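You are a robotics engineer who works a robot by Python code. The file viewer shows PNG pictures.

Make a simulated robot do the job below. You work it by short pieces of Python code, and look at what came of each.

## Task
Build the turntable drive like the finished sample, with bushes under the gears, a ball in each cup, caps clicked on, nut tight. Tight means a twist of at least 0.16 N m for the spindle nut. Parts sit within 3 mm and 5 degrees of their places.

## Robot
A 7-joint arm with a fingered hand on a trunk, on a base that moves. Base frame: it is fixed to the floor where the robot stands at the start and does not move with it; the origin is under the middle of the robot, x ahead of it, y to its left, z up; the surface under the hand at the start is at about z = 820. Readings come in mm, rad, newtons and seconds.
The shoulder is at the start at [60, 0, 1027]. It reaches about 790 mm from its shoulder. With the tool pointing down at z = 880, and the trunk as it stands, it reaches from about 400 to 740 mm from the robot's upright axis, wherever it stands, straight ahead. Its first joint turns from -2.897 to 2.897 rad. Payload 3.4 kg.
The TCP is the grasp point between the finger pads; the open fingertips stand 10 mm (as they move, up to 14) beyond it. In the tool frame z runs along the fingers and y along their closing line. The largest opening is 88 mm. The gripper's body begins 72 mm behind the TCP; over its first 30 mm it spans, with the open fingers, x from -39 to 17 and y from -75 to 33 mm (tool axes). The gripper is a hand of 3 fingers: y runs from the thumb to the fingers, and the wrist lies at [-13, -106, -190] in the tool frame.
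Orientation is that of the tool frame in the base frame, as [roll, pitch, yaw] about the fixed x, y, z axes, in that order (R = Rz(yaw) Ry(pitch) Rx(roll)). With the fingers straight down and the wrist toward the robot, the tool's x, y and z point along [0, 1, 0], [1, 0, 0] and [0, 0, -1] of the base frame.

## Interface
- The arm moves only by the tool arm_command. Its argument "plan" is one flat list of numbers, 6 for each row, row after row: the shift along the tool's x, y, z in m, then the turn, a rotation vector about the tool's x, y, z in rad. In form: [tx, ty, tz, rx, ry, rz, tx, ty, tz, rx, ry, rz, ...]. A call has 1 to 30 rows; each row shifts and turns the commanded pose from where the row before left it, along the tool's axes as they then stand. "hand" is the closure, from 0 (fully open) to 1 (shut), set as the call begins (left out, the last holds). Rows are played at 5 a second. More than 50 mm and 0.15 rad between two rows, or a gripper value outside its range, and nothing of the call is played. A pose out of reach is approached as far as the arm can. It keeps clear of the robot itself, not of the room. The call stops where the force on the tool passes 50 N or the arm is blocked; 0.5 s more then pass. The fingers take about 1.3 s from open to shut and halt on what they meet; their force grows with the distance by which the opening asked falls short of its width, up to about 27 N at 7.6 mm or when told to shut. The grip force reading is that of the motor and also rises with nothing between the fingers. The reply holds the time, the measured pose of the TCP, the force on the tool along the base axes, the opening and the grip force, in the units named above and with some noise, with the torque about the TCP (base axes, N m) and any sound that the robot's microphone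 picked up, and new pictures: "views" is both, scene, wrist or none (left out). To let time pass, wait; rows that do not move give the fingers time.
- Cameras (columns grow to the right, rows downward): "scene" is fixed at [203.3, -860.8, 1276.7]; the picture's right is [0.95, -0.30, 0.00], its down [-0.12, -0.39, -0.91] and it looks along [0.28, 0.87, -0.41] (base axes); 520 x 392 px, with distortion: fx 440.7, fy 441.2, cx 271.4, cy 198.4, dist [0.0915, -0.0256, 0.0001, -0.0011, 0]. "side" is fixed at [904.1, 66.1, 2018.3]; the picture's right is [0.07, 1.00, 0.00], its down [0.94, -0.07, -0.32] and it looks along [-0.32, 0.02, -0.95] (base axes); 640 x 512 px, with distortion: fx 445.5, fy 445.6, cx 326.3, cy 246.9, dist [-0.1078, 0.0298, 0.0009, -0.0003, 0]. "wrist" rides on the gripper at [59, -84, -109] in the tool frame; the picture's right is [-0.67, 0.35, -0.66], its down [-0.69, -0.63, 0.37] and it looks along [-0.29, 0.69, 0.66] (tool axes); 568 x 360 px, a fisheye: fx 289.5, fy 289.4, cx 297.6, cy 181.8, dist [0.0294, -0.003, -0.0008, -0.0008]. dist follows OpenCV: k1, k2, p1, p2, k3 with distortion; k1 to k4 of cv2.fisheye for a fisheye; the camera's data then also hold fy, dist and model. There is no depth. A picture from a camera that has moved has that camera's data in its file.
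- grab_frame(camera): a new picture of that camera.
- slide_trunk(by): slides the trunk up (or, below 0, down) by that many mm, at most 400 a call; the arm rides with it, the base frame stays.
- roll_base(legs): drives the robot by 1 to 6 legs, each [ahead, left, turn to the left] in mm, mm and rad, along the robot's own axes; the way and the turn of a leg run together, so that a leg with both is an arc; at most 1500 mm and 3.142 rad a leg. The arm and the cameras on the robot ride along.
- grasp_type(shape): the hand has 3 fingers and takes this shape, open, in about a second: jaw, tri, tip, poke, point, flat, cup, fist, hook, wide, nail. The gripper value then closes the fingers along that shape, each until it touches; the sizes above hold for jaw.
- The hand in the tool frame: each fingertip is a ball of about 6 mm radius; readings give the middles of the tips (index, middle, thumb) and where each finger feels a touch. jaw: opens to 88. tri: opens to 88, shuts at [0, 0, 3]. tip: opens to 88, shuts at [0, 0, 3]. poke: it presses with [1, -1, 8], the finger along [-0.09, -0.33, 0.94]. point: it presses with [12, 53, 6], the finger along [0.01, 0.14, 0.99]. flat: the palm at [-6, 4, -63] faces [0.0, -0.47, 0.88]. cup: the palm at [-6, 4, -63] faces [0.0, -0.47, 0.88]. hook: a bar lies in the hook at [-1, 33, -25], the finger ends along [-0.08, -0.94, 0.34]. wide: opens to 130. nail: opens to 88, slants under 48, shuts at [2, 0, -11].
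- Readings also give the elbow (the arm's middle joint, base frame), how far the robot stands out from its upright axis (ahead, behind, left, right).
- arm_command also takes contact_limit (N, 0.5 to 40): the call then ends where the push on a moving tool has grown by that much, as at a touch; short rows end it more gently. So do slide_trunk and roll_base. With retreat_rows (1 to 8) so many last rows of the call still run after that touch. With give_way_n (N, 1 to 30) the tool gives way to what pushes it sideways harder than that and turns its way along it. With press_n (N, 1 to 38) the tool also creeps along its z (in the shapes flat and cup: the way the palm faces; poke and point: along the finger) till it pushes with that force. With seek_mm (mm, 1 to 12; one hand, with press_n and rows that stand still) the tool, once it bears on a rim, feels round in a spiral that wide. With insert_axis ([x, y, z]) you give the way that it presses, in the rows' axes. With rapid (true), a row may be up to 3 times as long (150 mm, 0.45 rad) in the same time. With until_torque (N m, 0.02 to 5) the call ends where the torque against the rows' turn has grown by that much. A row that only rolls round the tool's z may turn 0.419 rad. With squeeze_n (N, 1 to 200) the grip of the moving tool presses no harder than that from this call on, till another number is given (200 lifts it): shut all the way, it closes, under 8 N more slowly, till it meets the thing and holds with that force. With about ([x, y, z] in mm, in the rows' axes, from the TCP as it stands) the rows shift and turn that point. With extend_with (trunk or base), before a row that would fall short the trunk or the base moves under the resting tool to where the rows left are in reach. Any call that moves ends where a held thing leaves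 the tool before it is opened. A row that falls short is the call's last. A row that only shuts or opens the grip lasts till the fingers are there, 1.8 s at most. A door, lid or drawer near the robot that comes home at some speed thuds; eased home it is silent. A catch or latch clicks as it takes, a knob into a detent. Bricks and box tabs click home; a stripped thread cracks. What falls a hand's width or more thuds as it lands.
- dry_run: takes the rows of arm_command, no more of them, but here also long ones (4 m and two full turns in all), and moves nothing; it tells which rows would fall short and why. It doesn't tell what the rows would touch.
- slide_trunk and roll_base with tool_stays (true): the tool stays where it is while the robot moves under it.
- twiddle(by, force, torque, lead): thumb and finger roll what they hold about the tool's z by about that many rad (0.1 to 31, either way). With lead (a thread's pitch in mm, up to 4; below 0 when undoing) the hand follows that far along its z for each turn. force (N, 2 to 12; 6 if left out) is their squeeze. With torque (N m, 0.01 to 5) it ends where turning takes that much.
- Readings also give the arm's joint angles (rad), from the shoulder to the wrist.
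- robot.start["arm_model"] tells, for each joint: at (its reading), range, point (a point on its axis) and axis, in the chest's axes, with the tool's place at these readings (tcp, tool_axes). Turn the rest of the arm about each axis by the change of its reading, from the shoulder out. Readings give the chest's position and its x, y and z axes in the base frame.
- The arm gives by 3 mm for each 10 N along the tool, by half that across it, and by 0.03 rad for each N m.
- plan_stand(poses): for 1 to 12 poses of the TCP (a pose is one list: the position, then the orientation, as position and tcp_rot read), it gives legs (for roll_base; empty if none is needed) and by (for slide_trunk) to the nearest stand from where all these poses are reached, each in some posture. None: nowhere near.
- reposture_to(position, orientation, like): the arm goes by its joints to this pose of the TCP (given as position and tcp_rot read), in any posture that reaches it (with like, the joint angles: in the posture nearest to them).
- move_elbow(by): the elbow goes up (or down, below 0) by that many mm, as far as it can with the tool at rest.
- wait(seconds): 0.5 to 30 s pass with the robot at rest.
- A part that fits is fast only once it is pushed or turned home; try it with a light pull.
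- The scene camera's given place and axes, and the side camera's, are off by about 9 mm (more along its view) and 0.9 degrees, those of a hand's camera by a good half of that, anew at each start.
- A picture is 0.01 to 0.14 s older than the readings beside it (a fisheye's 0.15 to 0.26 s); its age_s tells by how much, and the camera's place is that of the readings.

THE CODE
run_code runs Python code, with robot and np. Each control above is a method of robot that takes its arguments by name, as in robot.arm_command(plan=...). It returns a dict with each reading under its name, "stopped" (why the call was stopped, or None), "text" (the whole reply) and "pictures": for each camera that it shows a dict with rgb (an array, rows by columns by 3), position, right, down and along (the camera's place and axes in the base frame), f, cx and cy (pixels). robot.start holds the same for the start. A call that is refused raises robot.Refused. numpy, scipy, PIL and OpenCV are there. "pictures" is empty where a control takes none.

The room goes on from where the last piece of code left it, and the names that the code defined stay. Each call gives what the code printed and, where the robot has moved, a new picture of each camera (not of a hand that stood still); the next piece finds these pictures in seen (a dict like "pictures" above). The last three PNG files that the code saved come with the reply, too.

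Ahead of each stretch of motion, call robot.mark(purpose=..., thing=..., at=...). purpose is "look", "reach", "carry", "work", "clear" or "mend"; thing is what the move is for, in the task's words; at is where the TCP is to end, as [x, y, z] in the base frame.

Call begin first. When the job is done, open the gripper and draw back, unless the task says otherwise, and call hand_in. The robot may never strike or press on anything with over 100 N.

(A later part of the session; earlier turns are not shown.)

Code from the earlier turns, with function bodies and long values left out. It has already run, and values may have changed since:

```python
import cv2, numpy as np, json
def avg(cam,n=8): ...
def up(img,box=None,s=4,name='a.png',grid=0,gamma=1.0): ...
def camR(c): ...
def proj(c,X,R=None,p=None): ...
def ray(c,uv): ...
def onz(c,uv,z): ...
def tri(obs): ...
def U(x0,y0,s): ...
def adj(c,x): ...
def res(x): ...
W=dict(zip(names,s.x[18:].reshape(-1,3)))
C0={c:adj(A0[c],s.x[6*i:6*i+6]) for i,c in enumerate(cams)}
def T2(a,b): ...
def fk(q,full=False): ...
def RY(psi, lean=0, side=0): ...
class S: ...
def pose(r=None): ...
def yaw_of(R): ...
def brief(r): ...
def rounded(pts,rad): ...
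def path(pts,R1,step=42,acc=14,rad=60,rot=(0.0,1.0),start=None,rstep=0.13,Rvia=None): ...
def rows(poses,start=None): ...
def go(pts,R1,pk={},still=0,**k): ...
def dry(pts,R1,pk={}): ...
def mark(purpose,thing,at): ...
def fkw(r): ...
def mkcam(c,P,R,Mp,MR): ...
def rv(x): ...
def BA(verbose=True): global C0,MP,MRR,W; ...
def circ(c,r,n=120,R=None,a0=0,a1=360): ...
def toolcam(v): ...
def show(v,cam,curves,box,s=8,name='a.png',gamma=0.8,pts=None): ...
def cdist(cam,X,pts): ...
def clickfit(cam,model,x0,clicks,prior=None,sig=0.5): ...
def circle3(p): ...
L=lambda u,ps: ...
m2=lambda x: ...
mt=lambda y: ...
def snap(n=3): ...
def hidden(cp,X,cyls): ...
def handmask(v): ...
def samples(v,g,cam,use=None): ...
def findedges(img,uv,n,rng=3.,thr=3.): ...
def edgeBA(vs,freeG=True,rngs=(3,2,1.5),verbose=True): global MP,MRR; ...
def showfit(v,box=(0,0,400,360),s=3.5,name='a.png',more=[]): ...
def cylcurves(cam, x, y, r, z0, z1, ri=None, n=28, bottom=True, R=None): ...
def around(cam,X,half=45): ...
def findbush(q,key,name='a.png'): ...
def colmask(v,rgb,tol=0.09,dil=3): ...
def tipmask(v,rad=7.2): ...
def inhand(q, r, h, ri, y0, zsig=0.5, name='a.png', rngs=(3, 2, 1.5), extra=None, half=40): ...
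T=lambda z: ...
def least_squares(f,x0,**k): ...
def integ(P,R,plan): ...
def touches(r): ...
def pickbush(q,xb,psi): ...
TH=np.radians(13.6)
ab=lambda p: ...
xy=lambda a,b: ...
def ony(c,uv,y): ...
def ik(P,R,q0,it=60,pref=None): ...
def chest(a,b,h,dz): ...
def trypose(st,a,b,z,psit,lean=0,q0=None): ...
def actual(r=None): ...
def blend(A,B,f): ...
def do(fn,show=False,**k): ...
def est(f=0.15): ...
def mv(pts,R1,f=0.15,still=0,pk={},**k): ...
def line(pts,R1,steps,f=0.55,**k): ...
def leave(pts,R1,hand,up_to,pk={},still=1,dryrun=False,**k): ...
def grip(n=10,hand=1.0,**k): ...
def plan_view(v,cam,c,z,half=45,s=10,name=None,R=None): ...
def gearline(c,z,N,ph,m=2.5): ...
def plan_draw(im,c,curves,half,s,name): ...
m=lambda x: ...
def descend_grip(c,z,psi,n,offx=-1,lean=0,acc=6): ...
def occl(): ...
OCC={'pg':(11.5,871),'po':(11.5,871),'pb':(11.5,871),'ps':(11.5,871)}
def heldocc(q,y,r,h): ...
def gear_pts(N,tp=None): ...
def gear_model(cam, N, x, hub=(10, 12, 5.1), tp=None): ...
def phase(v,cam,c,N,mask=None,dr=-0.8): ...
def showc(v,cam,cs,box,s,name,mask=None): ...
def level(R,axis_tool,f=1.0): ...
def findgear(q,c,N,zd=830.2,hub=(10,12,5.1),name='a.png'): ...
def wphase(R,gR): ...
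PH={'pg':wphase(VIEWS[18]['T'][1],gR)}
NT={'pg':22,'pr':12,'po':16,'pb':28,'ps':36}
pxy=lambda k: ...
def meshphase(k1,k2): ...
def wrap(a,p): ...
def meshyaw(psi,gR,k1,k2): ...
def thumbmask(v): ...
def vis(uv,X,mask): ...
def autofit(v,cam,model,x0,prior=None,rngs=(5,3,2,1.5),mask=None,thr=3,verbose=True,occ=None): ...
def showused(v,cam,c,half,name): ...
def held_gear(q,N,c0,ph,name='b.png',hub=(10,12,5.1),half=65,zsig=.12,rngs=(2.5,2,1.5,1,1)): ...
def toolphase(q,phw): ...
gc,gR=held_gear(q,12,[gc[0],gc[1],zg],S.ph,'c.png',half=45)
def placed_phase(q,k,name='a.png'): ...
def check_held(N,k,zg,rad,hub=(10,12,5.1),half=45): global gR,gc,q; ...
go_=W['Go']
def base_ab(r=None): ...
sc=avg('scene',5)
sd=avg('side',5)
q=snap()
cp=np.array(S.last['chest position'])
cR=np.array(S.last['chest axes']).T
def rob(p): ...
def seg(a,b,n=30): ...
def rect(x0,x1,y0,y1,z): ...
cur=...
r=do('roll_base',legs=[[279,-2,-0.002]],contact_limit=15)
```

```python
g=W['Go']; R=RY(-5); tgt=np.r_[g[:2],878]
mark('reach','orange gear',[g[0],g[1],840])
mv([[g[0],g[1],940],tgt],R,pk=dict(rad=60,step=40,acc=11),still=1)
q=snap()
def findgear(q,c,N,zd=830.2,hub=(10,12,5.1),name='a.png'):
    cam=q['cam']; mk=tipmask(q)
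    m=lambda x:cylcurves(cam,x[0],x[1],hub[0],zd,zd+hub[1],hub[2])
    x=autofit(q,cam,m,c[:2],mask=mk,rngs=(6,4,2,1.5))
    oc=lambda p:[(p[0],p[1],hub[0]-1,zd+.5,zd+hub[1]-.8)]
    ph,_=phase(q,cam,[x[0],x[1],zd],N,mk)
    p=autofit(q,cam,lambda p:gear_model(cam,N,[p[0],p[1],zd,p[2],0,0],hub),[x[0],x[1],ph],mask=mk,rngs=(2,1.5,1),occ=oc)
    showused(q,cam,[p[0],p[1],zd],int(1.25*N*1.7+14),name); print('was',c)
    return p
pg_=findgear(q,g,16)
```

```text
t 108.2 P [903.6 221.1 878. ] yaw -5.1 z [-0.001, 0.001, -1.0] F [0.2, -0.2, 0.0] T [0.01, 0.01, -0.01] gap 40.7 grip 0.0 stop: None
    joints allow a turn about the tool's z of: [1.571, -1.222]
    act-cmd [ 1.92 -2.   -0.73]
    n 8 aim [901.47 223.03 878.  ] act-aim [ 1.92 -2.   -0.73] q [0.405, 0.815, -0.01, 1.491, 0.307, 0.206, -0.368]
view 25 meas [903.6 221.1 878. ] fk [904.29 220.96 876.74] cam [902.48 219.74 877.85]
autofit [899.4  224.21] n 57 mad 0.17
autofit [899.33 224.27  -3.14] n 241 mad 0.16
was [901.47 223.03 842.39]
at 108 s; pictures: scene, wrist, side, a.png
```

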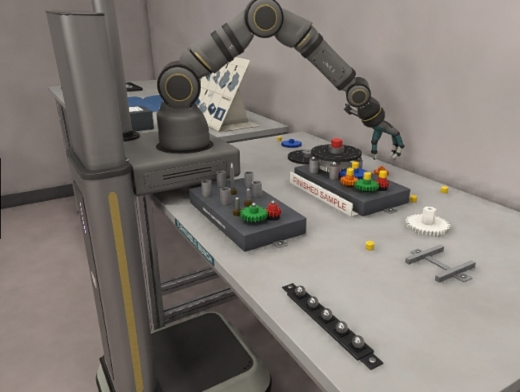

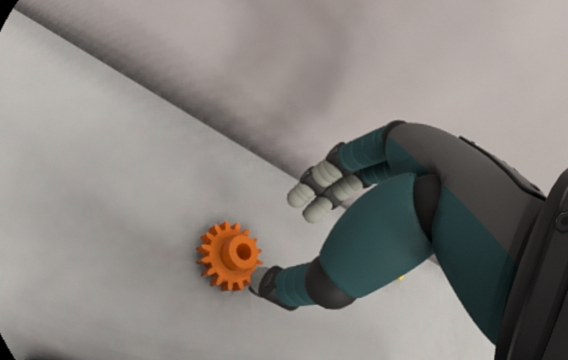

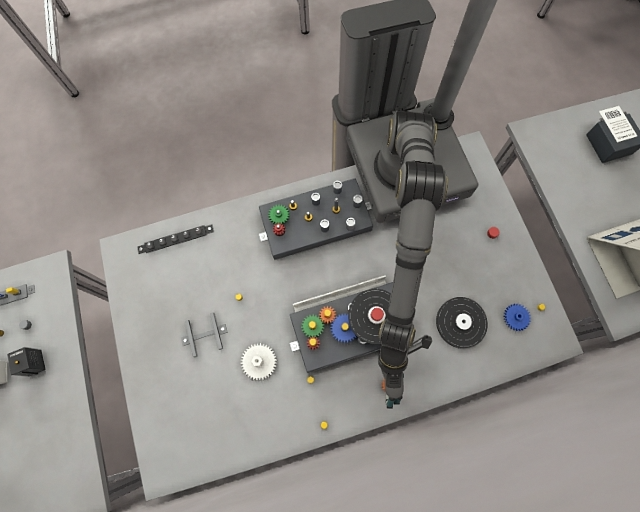

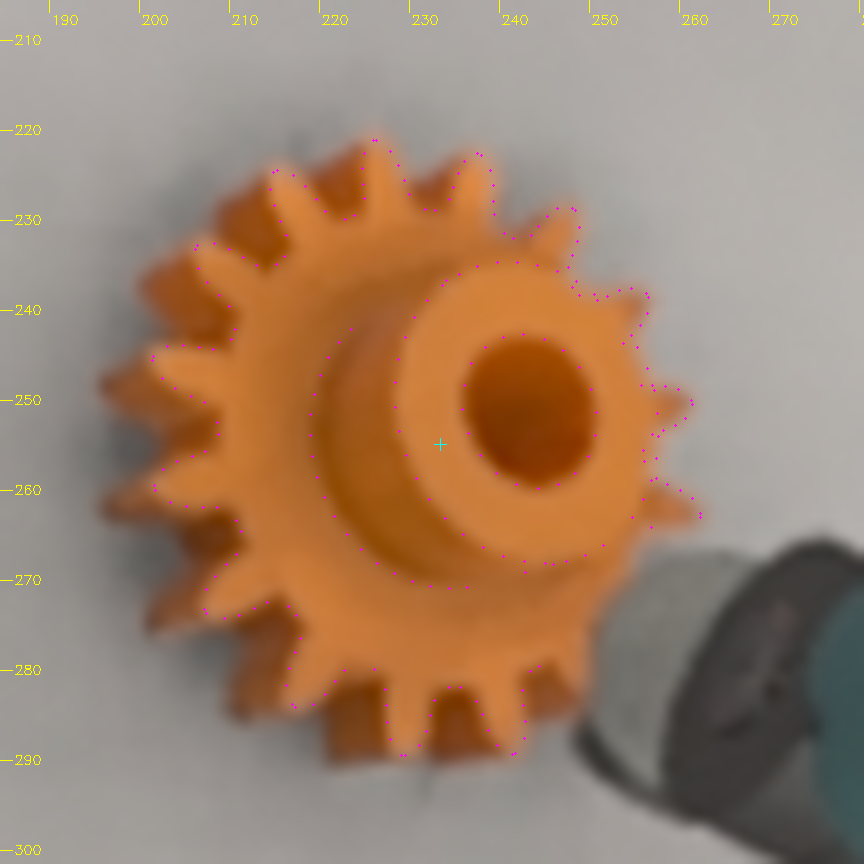

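```python
r,cc=descend_grip(pg_,840.7,-5,10,offx=0)
q=snap(2); zg=q['T'][0][2]-830.2
gc,gR=held_gear(q,16,[cc[0][0],cc[0][1]-.6,zg],toolphase(q,pg_[2]),'b.png',half=50)
psi=meshyaw(-2,gR,'pg','po'); print(psi,gc)
R=RY(psi); pin=pxy('po'); off=gc-10*gR[:,2]; P,_=est()
via=[[P[0],P[1],1000],[690,110,1000],T(950)+[40,8,0],T(911)]; pk=dict(rad=70,step=44,acc=12,rot=(0.1,0.9))
def dry(pts,R1,pk={}):
    st=est(); ps=path(pts,R1,start=st,**pk); r=robot.dry_run(plan=rows(ps[:30],st)); print(len(ps),r['text'].split('\n')[0]); return r
dry(via,R,pk);
```

```text
t 109.7 P [898.5 227.8 840. ] yaw -5.1 z [-0.001, 0.001, -1.0] F [0.8, 0.7, 1.0] T [-0.01, 0.03, 0.01] gap 40.7 grip 0.1 stop: None
    joints allow a turn about the tool's z of: [1.571, -1.222]
    act-cmd [ 0.42  1.67 -0.75]
    n 5 aim [899.33 224.27 840.7 ] act-aim [-0.47  2.81 -0.56] q [0.421, 0.888, 0.026, 1.503, 0.307, 0.113, -0.382]
t 111.6 P [898.4 228.  840. ] yaw -5.1 z [-0.001, 0.001, -1.0] F [-1.4, 0.0, 0.7] T [0.03, 0.03, 0.0] gap 12.1 grip 7.0 stop: None
    mean force: [-0.11, 0.19, 0.43] | touch: [[1.5, 6.2, 2.4], [-7.7, 9.8, 4.8], [-1.0, -10.2, 2.9]] | joints allow a turn about the tool's z of: [1.571, -1.222]
    act-cmd [ 0.08  1.6  -0.79]
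    tips [[5.5, 9.4, 2.8], [-9.8, 13.0, 3.8], [0.0, -12.5, 1.5]]
    touch circle (array([-6.6 , -0.96]), np.float64(10.810834048089713))
view 26 meas [898.4 228.  840. ] fk [899.86 226.51 840.17] cam [898.49 226.53 840.75]
autofit [ -5.43   1.09  -9.95 -86.09  -0.18  -0.16] n 103 mad 0.25
-10.085037305402977 [-5.43 -1.09  9.95]
19 every row is in reach
at 112 s; pictures: scene, wrist, side, b.png
```

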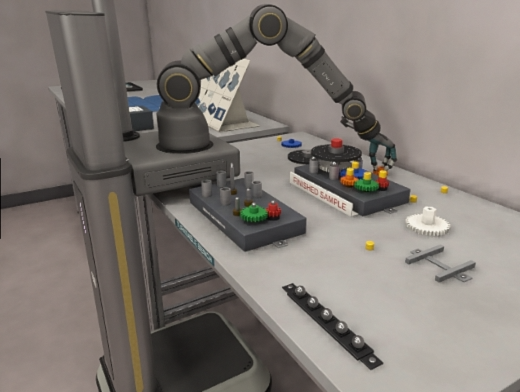

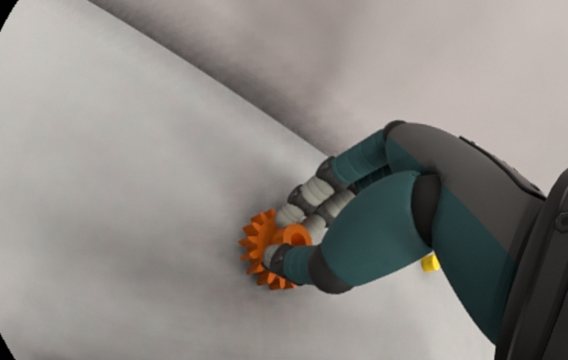

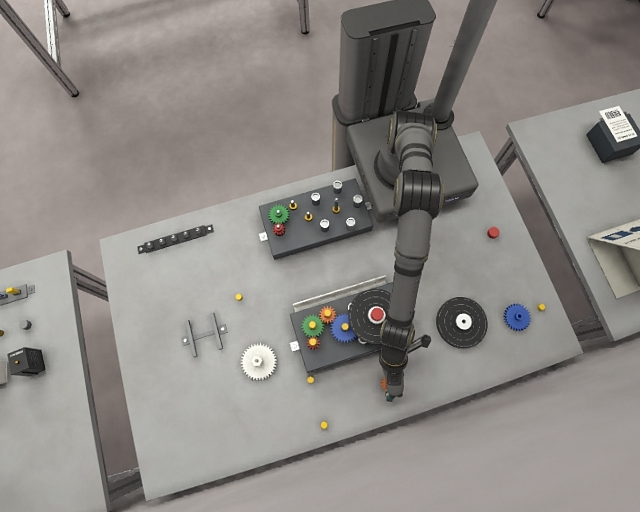

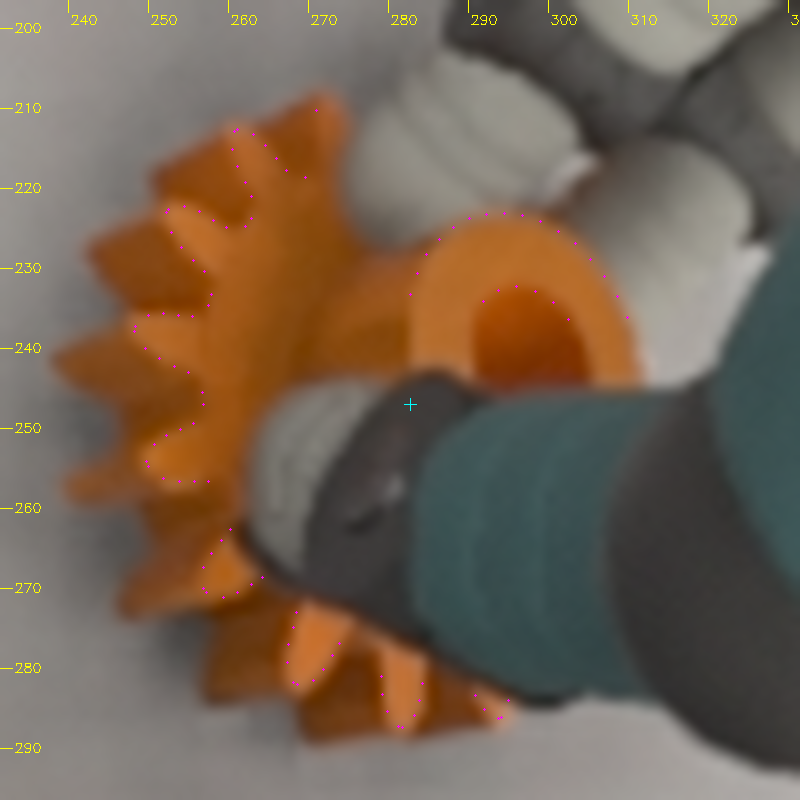

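```python
mark('carry','orange gear',T(870))
via[-1]=T(906)
mv(via,R,pk=pk,still=1)
check_held(16,'po',zg,22,half=50)
p=placed_phase(q,'pg'); print(PH['pg'],meshyaw(yaw_of(q['T'][1]),gR,'pg','po'))
```

```text
t 116.7 P [408.7   3.2 926.9] yaw -10.0 z [0.0, 0.004, -1.0] F [-0.5, 0.0, -0.1] T [0.03, -0.03, -0.02] gap 11.8 grip 9.7 stop: None
    touch: [[1.6, 5.4, 2.1], [-9.3, 8.6, 2.9], [-0.3, -9.7, 1.9]] | joints allow a turn about the tool's z of: [0.524, -2.967]
    act-cmd [ 1.42 -0.65  0.28]
    n 20 aim [408.17   4.25 925.95] act-aim [ 1.39 -0.97  0.24] q [1.407, 0.216, -0.534, 2.32, 1.026, 0.925, -2.292]
view 27 meas [408.7   3.2 926.9] fk [411.53   3.35 925.67] cam [408.64   3.67 926.64]
n 269 mad 0.14 D [-1.22  0.09 -1.22 -0.02  0.02  0.13] T [408.41   3.5  925.18]
autofit [ -6.04   0.73 -10.02 -87.64   0.66  -2.7 ] n 92 mad 0.22
bottom centre [406.61  -1.76 905.15] axis [ 0.   -0.05  1.  ] pin [406.18  -0.89]
autofit [141.15 432.59 -40.49 881.36] n 14 mad 0.25
144.66298385746532 -8.551728525344252
at 117 s; pictures: scene, wrist, side, c.png, a.png
```

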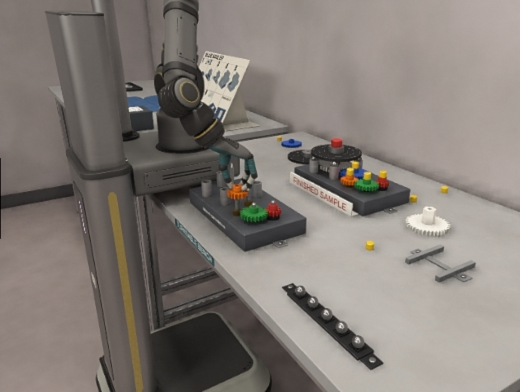

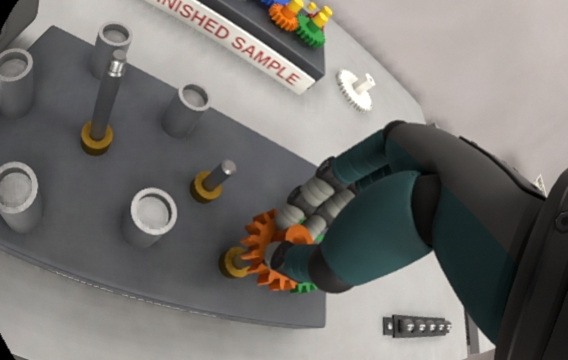

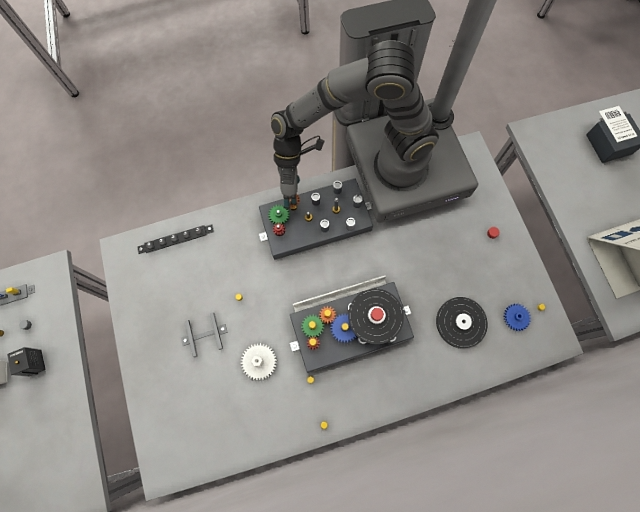

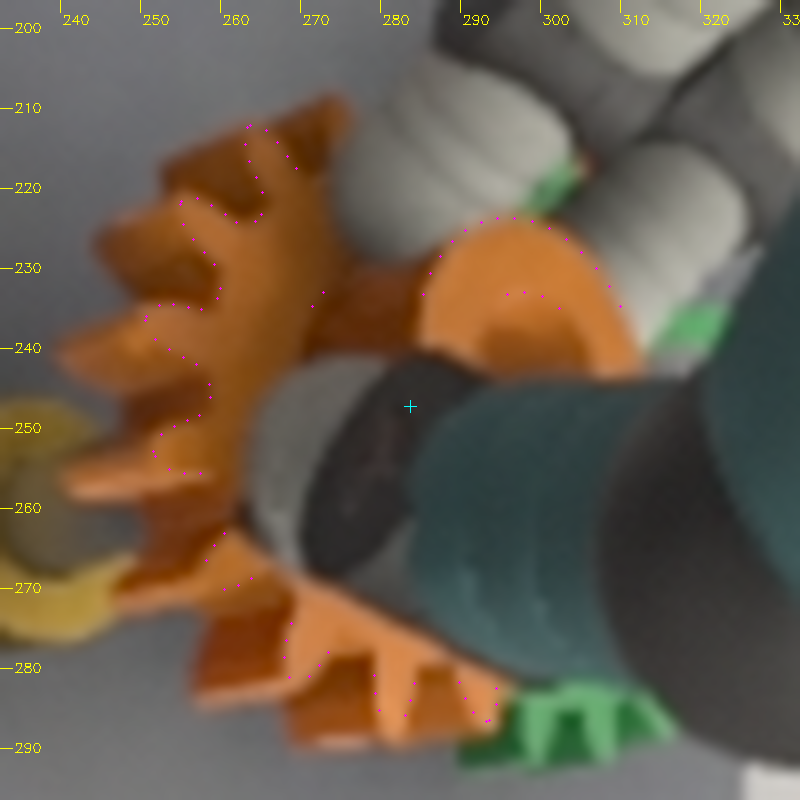

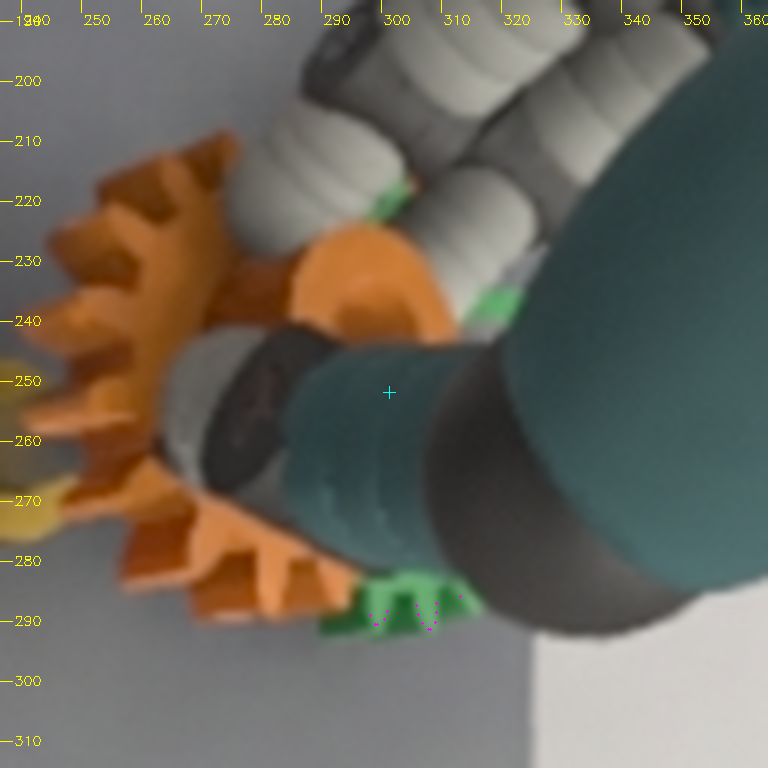

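```python
def placed_phase(q,k,name='a.png',ph=None):
    cam=q['cam']; c=np.r_[pxy(k),879.8]; N=NT[k]; hub=(10,12,5.1) if k!='ps' else None
    ex=[e for e in q.get('extra',[]) if np.hypot(e[0]-c[0],e[1]-c[1])>8 and e[4]>883]+[(c[0],c[1],9,881,891),(c[0],c[1],5,881,900)]
    p=autofit(q,cam,lambda p:gear_model(cam,N,[p[1],p[2],p[3],p[0],0,0],hub),np.r_[PH[k] if ph is None else ph,c],prior=lambda p:(p[1:]-c)/[.3,.3,.2],mask=tipmask(q),rngs=(2.5,2,1.5,1),occ=lambda p:ex)
    showused(q,cam,c,int(1.25*N*1.8+15),name); return p
p=placed_phase(q,'pg',ph=141.5); PH['pg']=p[0]
psi=meshyaw(yaw_of(q['T'][1]),gR,'pg','po'); print(psi)
off=gc-10*gR[:,2]; R=level(RY(psi),gR[:,2],0.7)
r=line([T(901.5),T(894),T(882),T(869.6)],R,[2,3,3,4],f=0.8,contact_limit=6)
check_held(16,'po',zg,22,half=50)
```

```text
autofit [144.1  432.63 -40.49 879.81] n 14 mad 0.17
-7.780146095658573
t 119.7 P [408.5   5.9 889.7] yaw -8.2 z [0.004, -0.032, -0.999] F [-0.5, -0.1, 0.6] T [0.01, -0.01, -0.01] gap 12.3 grip 9.8 stop: None
    touch: [[1.4, 4.9, 3.1], [-8.6, 9.0, 2.5], [-0.7, -9.7, 2.9]] | joints allow a turn about the tool's z of: [0.524, -2.967]
    act-cmd [ 1.45  0.2  -0.67]
    aim [407.71   5.19 889.42] act-aim [ 1.45  0.35 -0.06]
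view 28 meas [408.5   5.9 889.7] fk [410.92   5.19 889.22] cam [406.77   4.81 889.06]
n 204 mad 0.16 D [-0.09  0.38  0.14  0.02 -0.04  0.06] T [408.64   5.68 889.46]
autofit [ -6.52   0.78 -10.03 -87.11  -1.11  -1.29] n 84 mad 0.23
bottom centre [407.27  -1.09 869.64] axis [-0.03  0.01  1.  ] pin [406.18  -0.89]
at 120 s; pictures: scene, wrist, side, a.png, c.png
```

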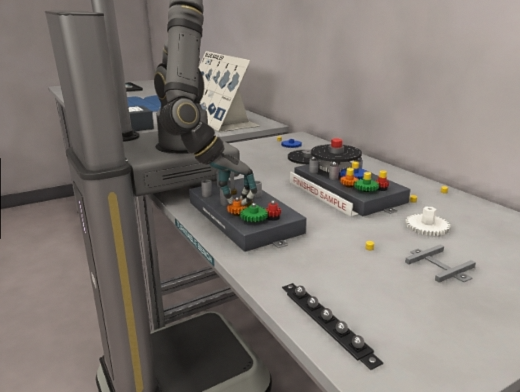

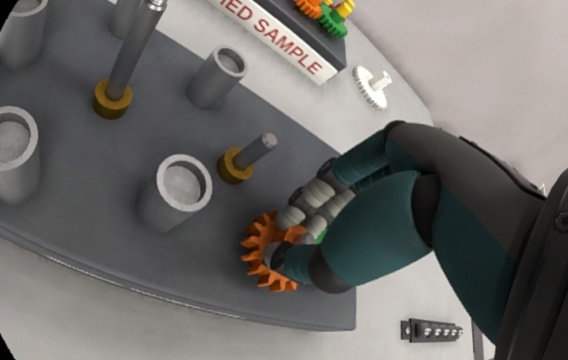

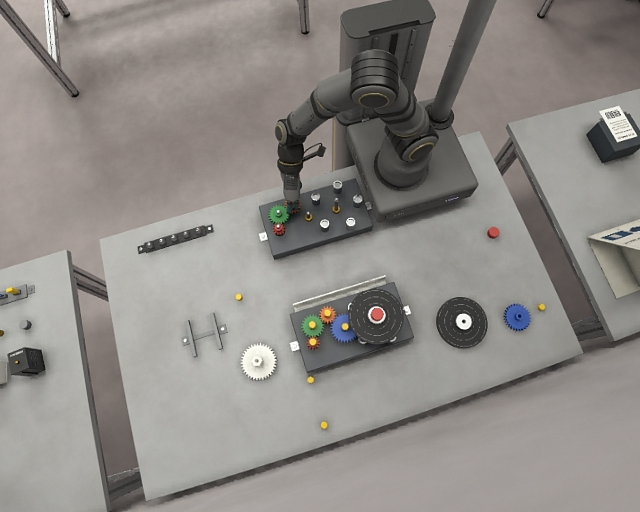

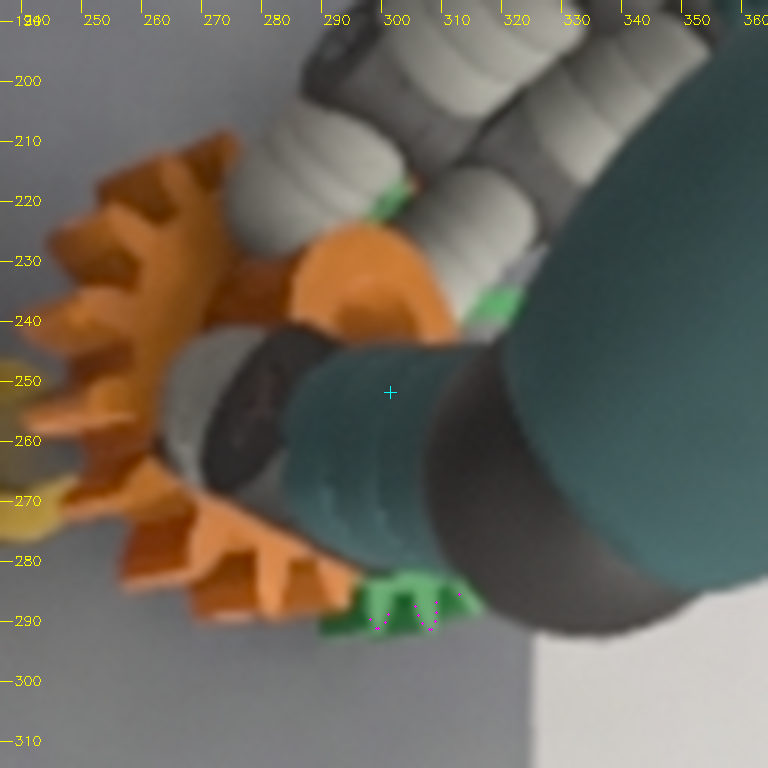

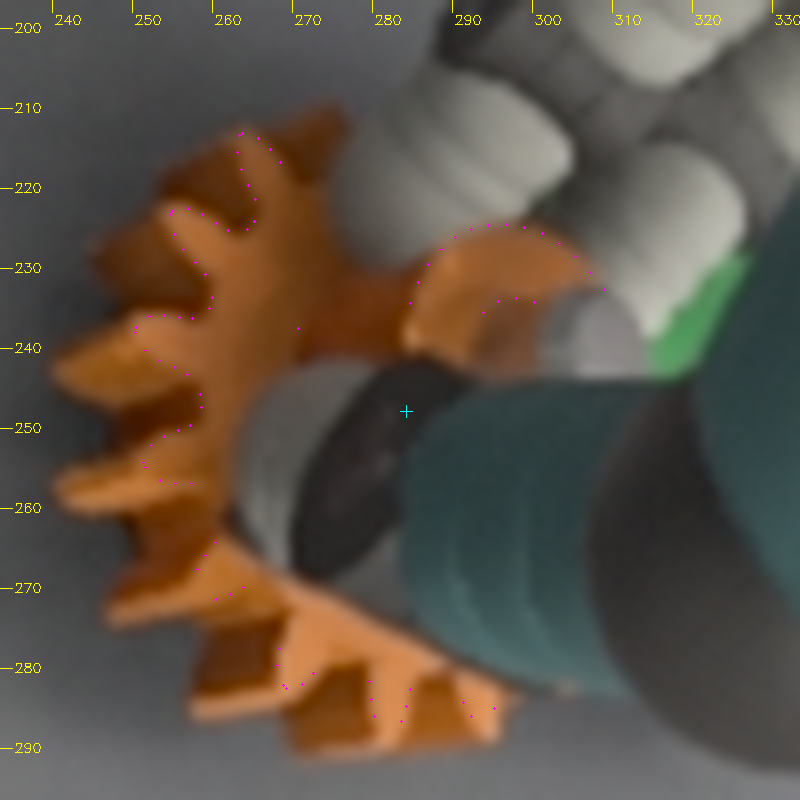

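```python
PH['po']=wphase(q['T'][1],gR); OCC['po']=(23,881)
X3=lambda a,b,z:np.r_[xy(a,b),z]
g=W['Gb']; R=RY(55); tgt=np.r_[g[:2],850]
via=[X3(610,-90,1000),X3(790,120,1000),[g[0],g[1],930],tgt]; pk=dict(rad=90,rot=(0.1,0.92),step=45,acc=13)
leave(via,R,0.54,965,pk=pk,dryrun=True)
mark('reach','blue gear',[g[0],g[1],840])
leave(via,R,0.54,965,pk=pk)
q=snap(); pg_=findgear(q,g,28)
```

```text
25 every row is in reach
fingertips at the last pose, as now bent (base frame): [[753.0, 598.0, 847.0], [767.0, 593.0, 847.0], [743.0, 579.0, 848.0]]
t 126.8 P [751.4 587.8 849.5] yaw 55.0 z [-0.002, -0.003, -1.0] F [-0.1, -0.6, -0.5] T [0.01, 0.01, -0.02] gap 39.7 grip 0.1 stop: None
    joints allow a turn about the tool's z of: [0.524, -1.745]
    act-cmd [-0.02 -0.51 -0.47]
    n 25 aim [751.48 588.56 850.  ] act-aim [-0.22 -0.53 -0.83] q [0.08, 0.773, 0.405, 1.78, 0.656, 0.098, -1.227]
view 29 meas [751.4 587.8 849.5] fk [752.21 588.27 849.05] cam [749.99 587.1  847.87]
autofit [752.74 588.19] n 58 mad 0.10
autofit [752.51 588.19   2.25] n 292 mad 0.25
was [751.48 588.56 842.32]
at 127 s; pictures: scene, wrist, side, a.png
```

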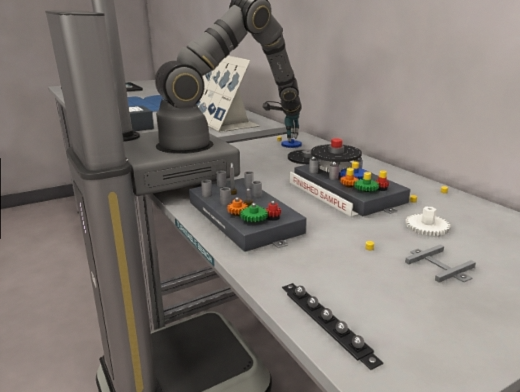

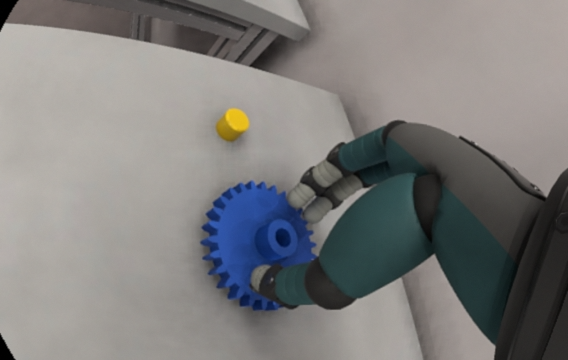

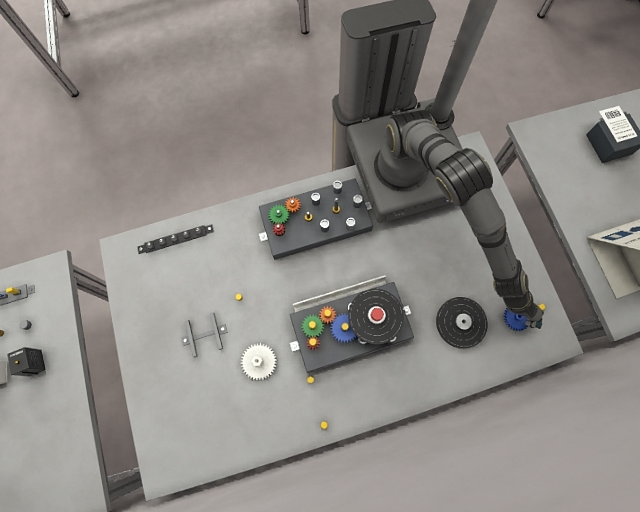

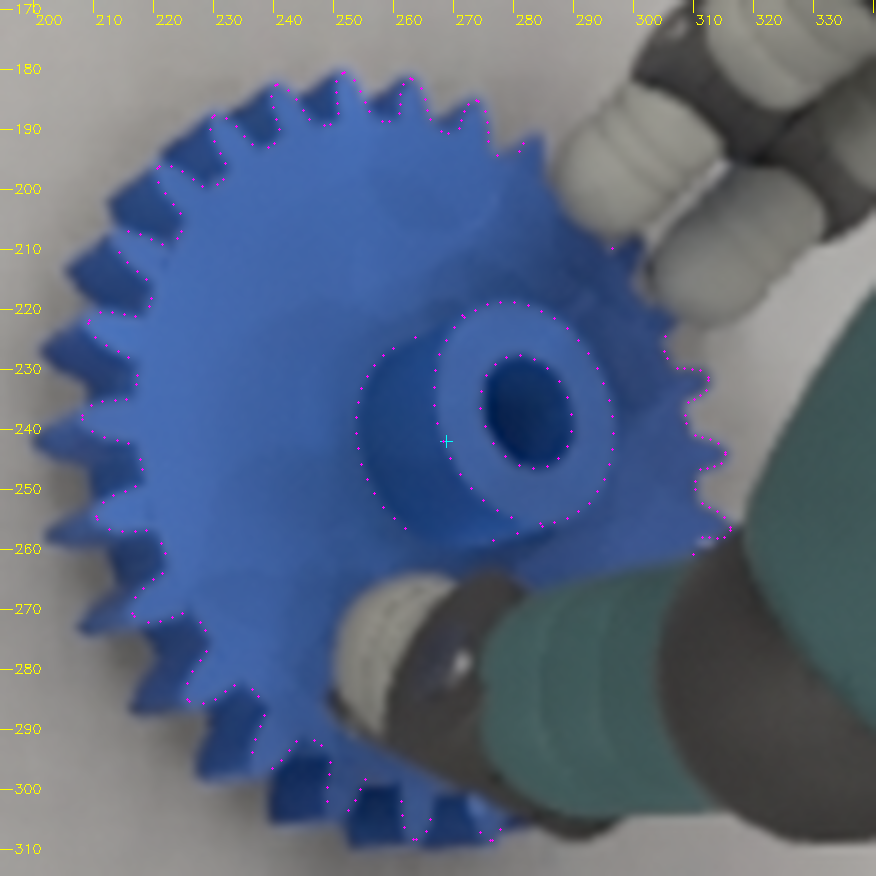

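```python
def descend_grip(c,z,psi,n,offx=0,lean=0,acc=6,f=0.9,R=None):
    R=RY(psi,lean) if R is None else R; tgt=np.r_[c[:2],z]-R@np.array([offx,0,0])
    mv([tgt],R,f=f,pk=dict(acc=acc))
    r=grip(n); tt=touches(r); cc=circle3(tt) if len(tt)==3 else None; print('    touch circle',cc)
    return r,cc
r,cc=descend_grip(pg_,840.5,55,10,offx=0.3)
q=snap(2); zg=q['T'][0][2]-830.2
gc,gR=held_gear(q,28,[cc[0][0],cc[0][1]-.6,zg],toolphase(q,pg_[2]),'b.png',half=70)
psi=meshyaw(8,gR,'po','pb'); print(psi,gc)
R=RY(psi); pin=pxy('pb'); off=gc-10*gR[:,2]; P,_=est()
via=[[P[0],P[1],960],X3(790,120,1005),X3(610,-65,1000),T(950)+[25,5,0],T(906)]; pk=dict(rad=80,step=44,acc=12,rot=(0.08,0.9))
d=dry(via,R,pk)
if 'every row' in d['text'] and abs(gc[0])<7:
    mark('carry','blue gear',T(870))
    mv(via,R,pk=pk,still=1)
    check_held(28,'pb',zg,37,half=70)
    p=placed_phase(q,'po'); print(PH['po'],meshyaw(yaw_of(q['T'][1]),gR,'po','pb'))
```

```text
t 127.9 P [753.4 589.  841.8] yaw 55.0 z [0.002, 0.003, -1.0] F [0.5, 0.1, 0.8] T [0.04, 0.0, -0.01] gap 39.7 grip 0.1 stop: None
    joints allow a turn about the tool's z of: [0.524, -1.571]
    act-cmd [-0.23  0.73  0.26]
    n 3 aim [752.75 588.02 840.5 ] act-aim [-0.16  1.42  0.95] q [0.105, 0.808, 0.435, 1.77, 0.649, 0.077, -1.244]
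t 130.1 P [753.4 589.  841.5] yaw 55.0 z [0.004, 0.002, -1.0] F [0.5, -0.7, -0.3] T [0.01, 0.01, 0.03] gap 15.5 grip 7.5 stop: None
    mean force: [0.12, -0.02, 0.03] | touch: [[3.1, 11.5, 2.9], [-6.2, 8.6, 3.5], [0.2, -7.0, 1.4]] | joints allow a turn about the tool's z of: [0.524, -1.571]
    act-cmd [-0.    0.74  0.16]
    tips [[5.0, 13.8, 3.2], [-8.4, 11.9, 2.4], [0.4, -12.8, 2.2]]
    touch circle (array([0.84, 2.38]), np.float64(9.398541408345062))
view 30 meas [753.4 589.  841.5] fk [753.34 589.89 841.4 ] cam [751.57 587.44 840.77]
autofit [   0.26   -0.5   -10.6  -143.61    0.22   -0.17] n 272 mad 0.15
11.208328049530154 [ 0.26  0.5  10.6 ]
22 every row is in reach
t 135.9 P [441.6  38.6 928. ] yaw 11.1 z [-0.002, -0.0, -1.0] F [0.0, 0.4, -0.1] T [0.0, -0.02, -0.03] gap 13.4 grip 9.8 stop: None
    touch: [[3.8, 9.5, 2.7], [-6.6, 9.4, 3.9], [-0.8, -7.6, 2.8]] | joints allow a turn about the tool's z of: [0.524, -2.793]
    act-cmd [-0.46 -1.18  1.13]
    n 23 aim [442.06  40.27 926.6 ] act-aim [-0.44 -1.18  1.26] q [1.241, 0.218, -0.572, 2.318, 0.913, 1.031, -2.416]
view 31 meas [441.6  38.6 928. ] fk [442.76  39.58 927.92] cam [441.15  37.66 926.5 ]
n 294 mad 0.16 D [ 0.28  0.14 -0.63 -0.01 -0.03  0.08] T [442.11  38.75 926.84]
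autofit [  -0.46   -0.21  -10.65 -143.52    1.53   -0.98] n 255 mad 0.15
bottom centre [442.09  38.46 906.19] axis [ 0.03 -0.01  1.  ] pin [442.46  40.65]
autofit [ -5.68 405.92  -0.78 880.09] n 160 mad 0.20
-5.181138193755454 11.131112549733576
at 136 s; pictures: scene, wrist, side, b.png, c.png, a.png
```

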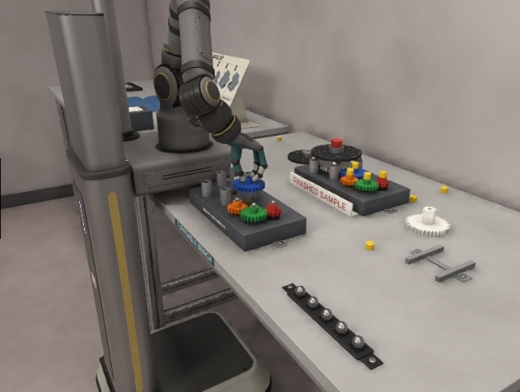

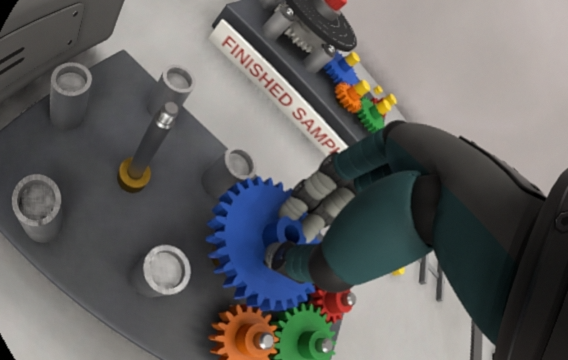

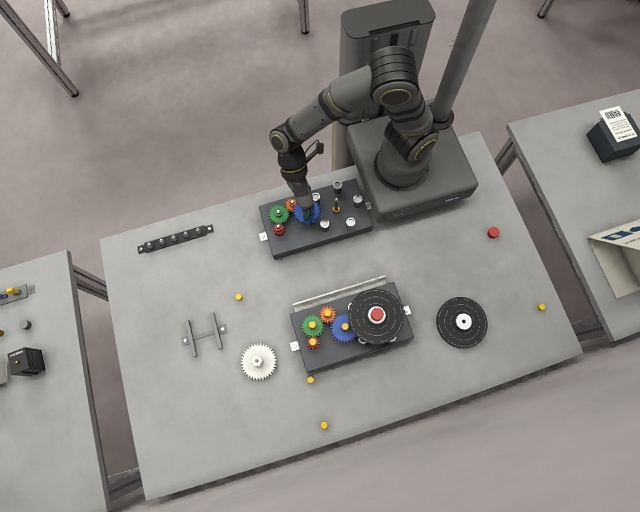

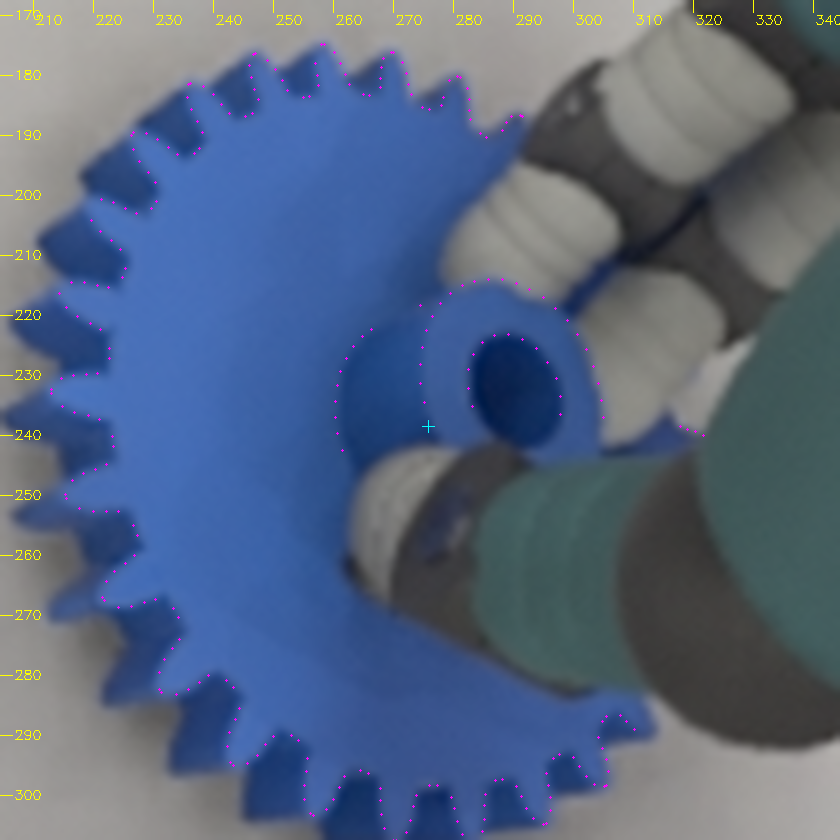

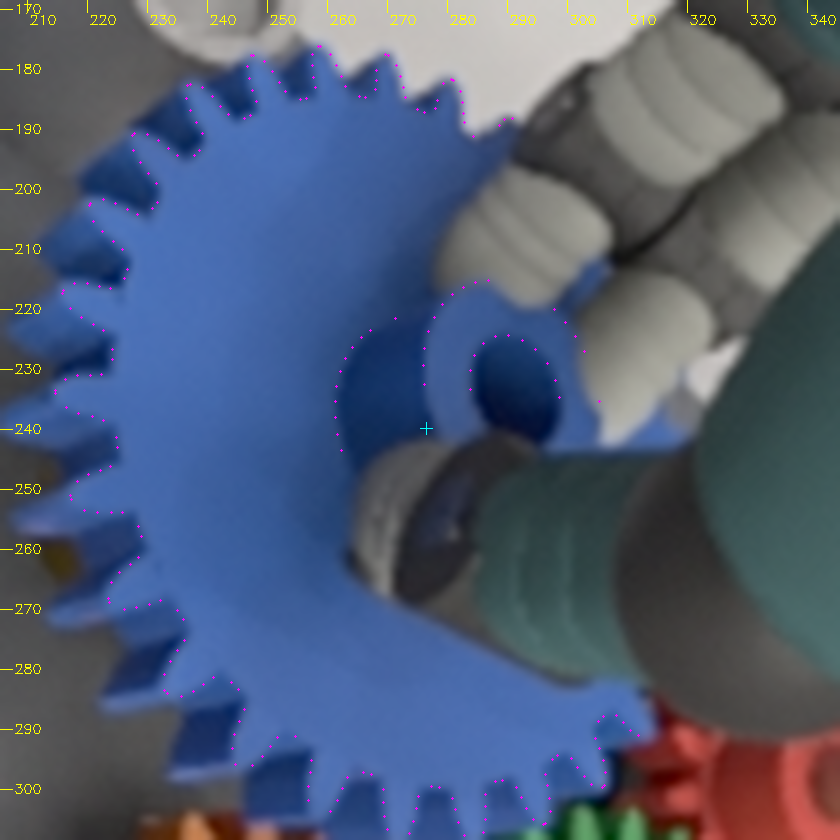

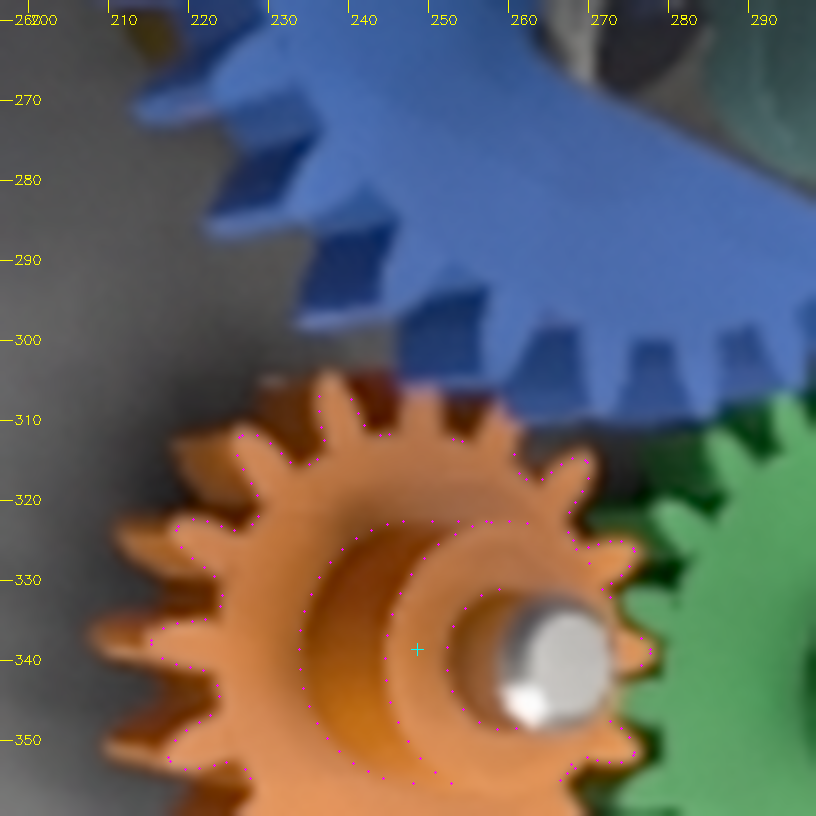

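```python
PH['po']=p[0]; psi=meshyaw(yaw_of(q['T'][1]),gR,'po','pb'); print(psi)
off=gc-10*gR[:,2]; R=level(RY(psi),gR[:,2],0.7)
r=line([T(902),T(894),T(882),T(869.6)],R,[2,3,3,4],f=0.8,contact_limit=6)
check_held(28,'pb',zg,37,half=70)
```

```text
11.418798128482525
t 137.6 P [443.6  41.4 921.4] yaw 11.4 z [0.025, -0.006, -1.0] F [-0.6, 0.5, 1.7] T [0.03, 0.01, 0.02] gap 14.2 grip 9.9 stop: stopped in row 6: the force on the tool changed by as much as was asked; the commanded pose now lies on the row's line, as far along as the tool got
    touch: [[3.1, 10.7, 3.2], [-6.8, 9.2, 3.3], [-0.3, -7.7, 2.1]] | joints allow a turn about the tool's z of: [0.524, -2.793] | stopped in row 6: the force on the tool changed by as much as was asked; the commanded pose now lies on the row's line, as far along as the tool got
    cmd reset; act-cmd [ 1.46 -0.32 30.89]
    aim [442.04  41.11 890.24] act-aim [ 1.41  0.75 30.93]
view 32 meas [443.6  41.4 921.4] fk [444.39  42.31 921.15] cam [443.1   40.28 919.78]
n 280 mad 0.14 D [ 0.23 -0.06 -1.12 -0.08 -0.01  0.12] T [443.93  41.27 919.65]
autofit [  -0.44   -0.41  -10.46 -144.25    2.52   -1.31] n 255 mad 0.26
bottom centre [444.46  40.91 899.21] axis [ 0.02 -0.01  1.  ] pin [442.46  40.65]
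at 138 s; pictures: scene, wrist, side, c.png
```

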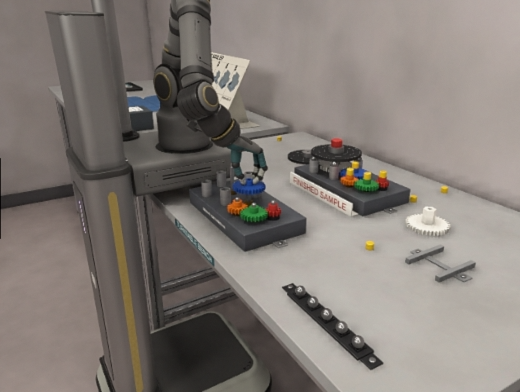

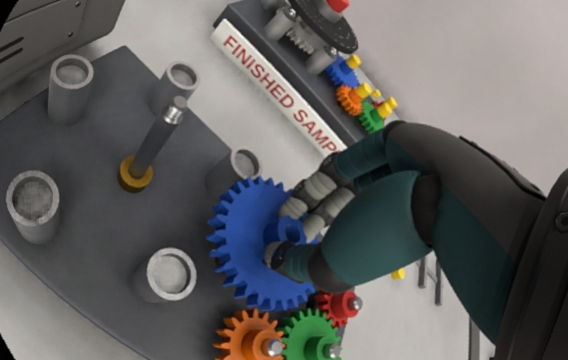

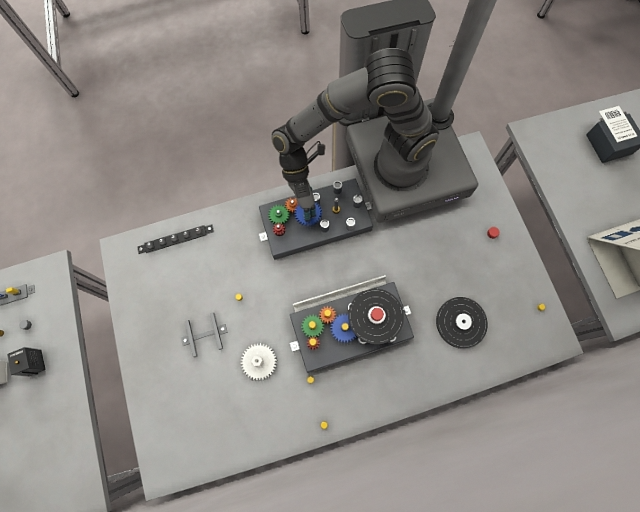

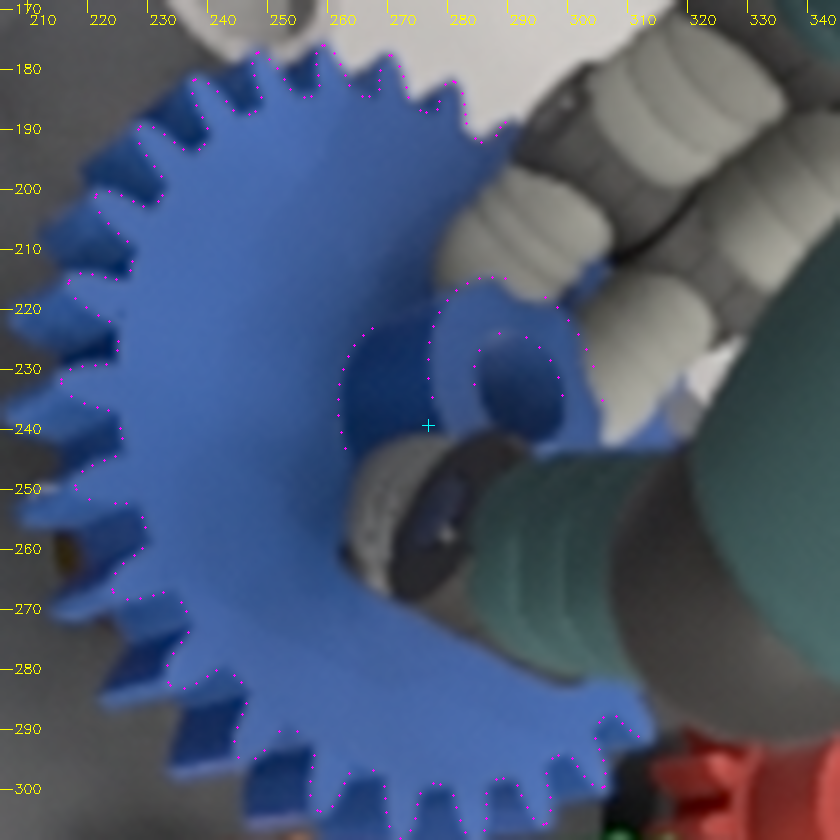

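```python
S.cmd=q['T']; P,Rq=q['T']; d=np.r_[pxy('pb')-[444.46,40.91],0]
r=line([P+d+[0,0,0.8],P+d+[0,0,-4],P+d+[0,0,-17],P+d+[0,0,-29.4]],Rq,[2,2,3,4],f=1,contact_limit=6)
check_held(28,'pb',zg,37,half=70)
```

```text
t 140.2 P [441.7  41.1 891.9] yaw 11.4 z [0.027, -0.006, -1.0] F [1.1, -3.1, 1.1] T [0.0, -0.03, 0.01] gap 12.2 grip 10.1 stop: None
    touch: [[2.3, 9.3, 3.1], [-6.8, 9.3, 4.7], [-0.7, -7.8, 3.7]] | joints allow a turn about the tool's z of: [0.524, -2.793]
    act-cmd [-0.88  1.09  1.84]
    aim [441.94  41.01 890.25] act-aim [-0.88  1.09  1.84]
view 33 meas [441.7  41.1 891.9] fk [441.52  43.09 892.47] cam [439.32  40.39 892.05]
n 281 mad 0.17 D [ 0.59  0.87 -0.23 -0.    0.04  0.1 ] T [441.44  42.4  891.91]
autofit [  -1.25    0.19  -10.57 -142.77    0.97   -0.47] n 240 mad 0.21
bottom centre [441.84  41.03 871.35] axis [-0.01  0.    1.  ] pin [442.46  40.65]
at 140 s; pictures: scene, wrist, side, c.png
```

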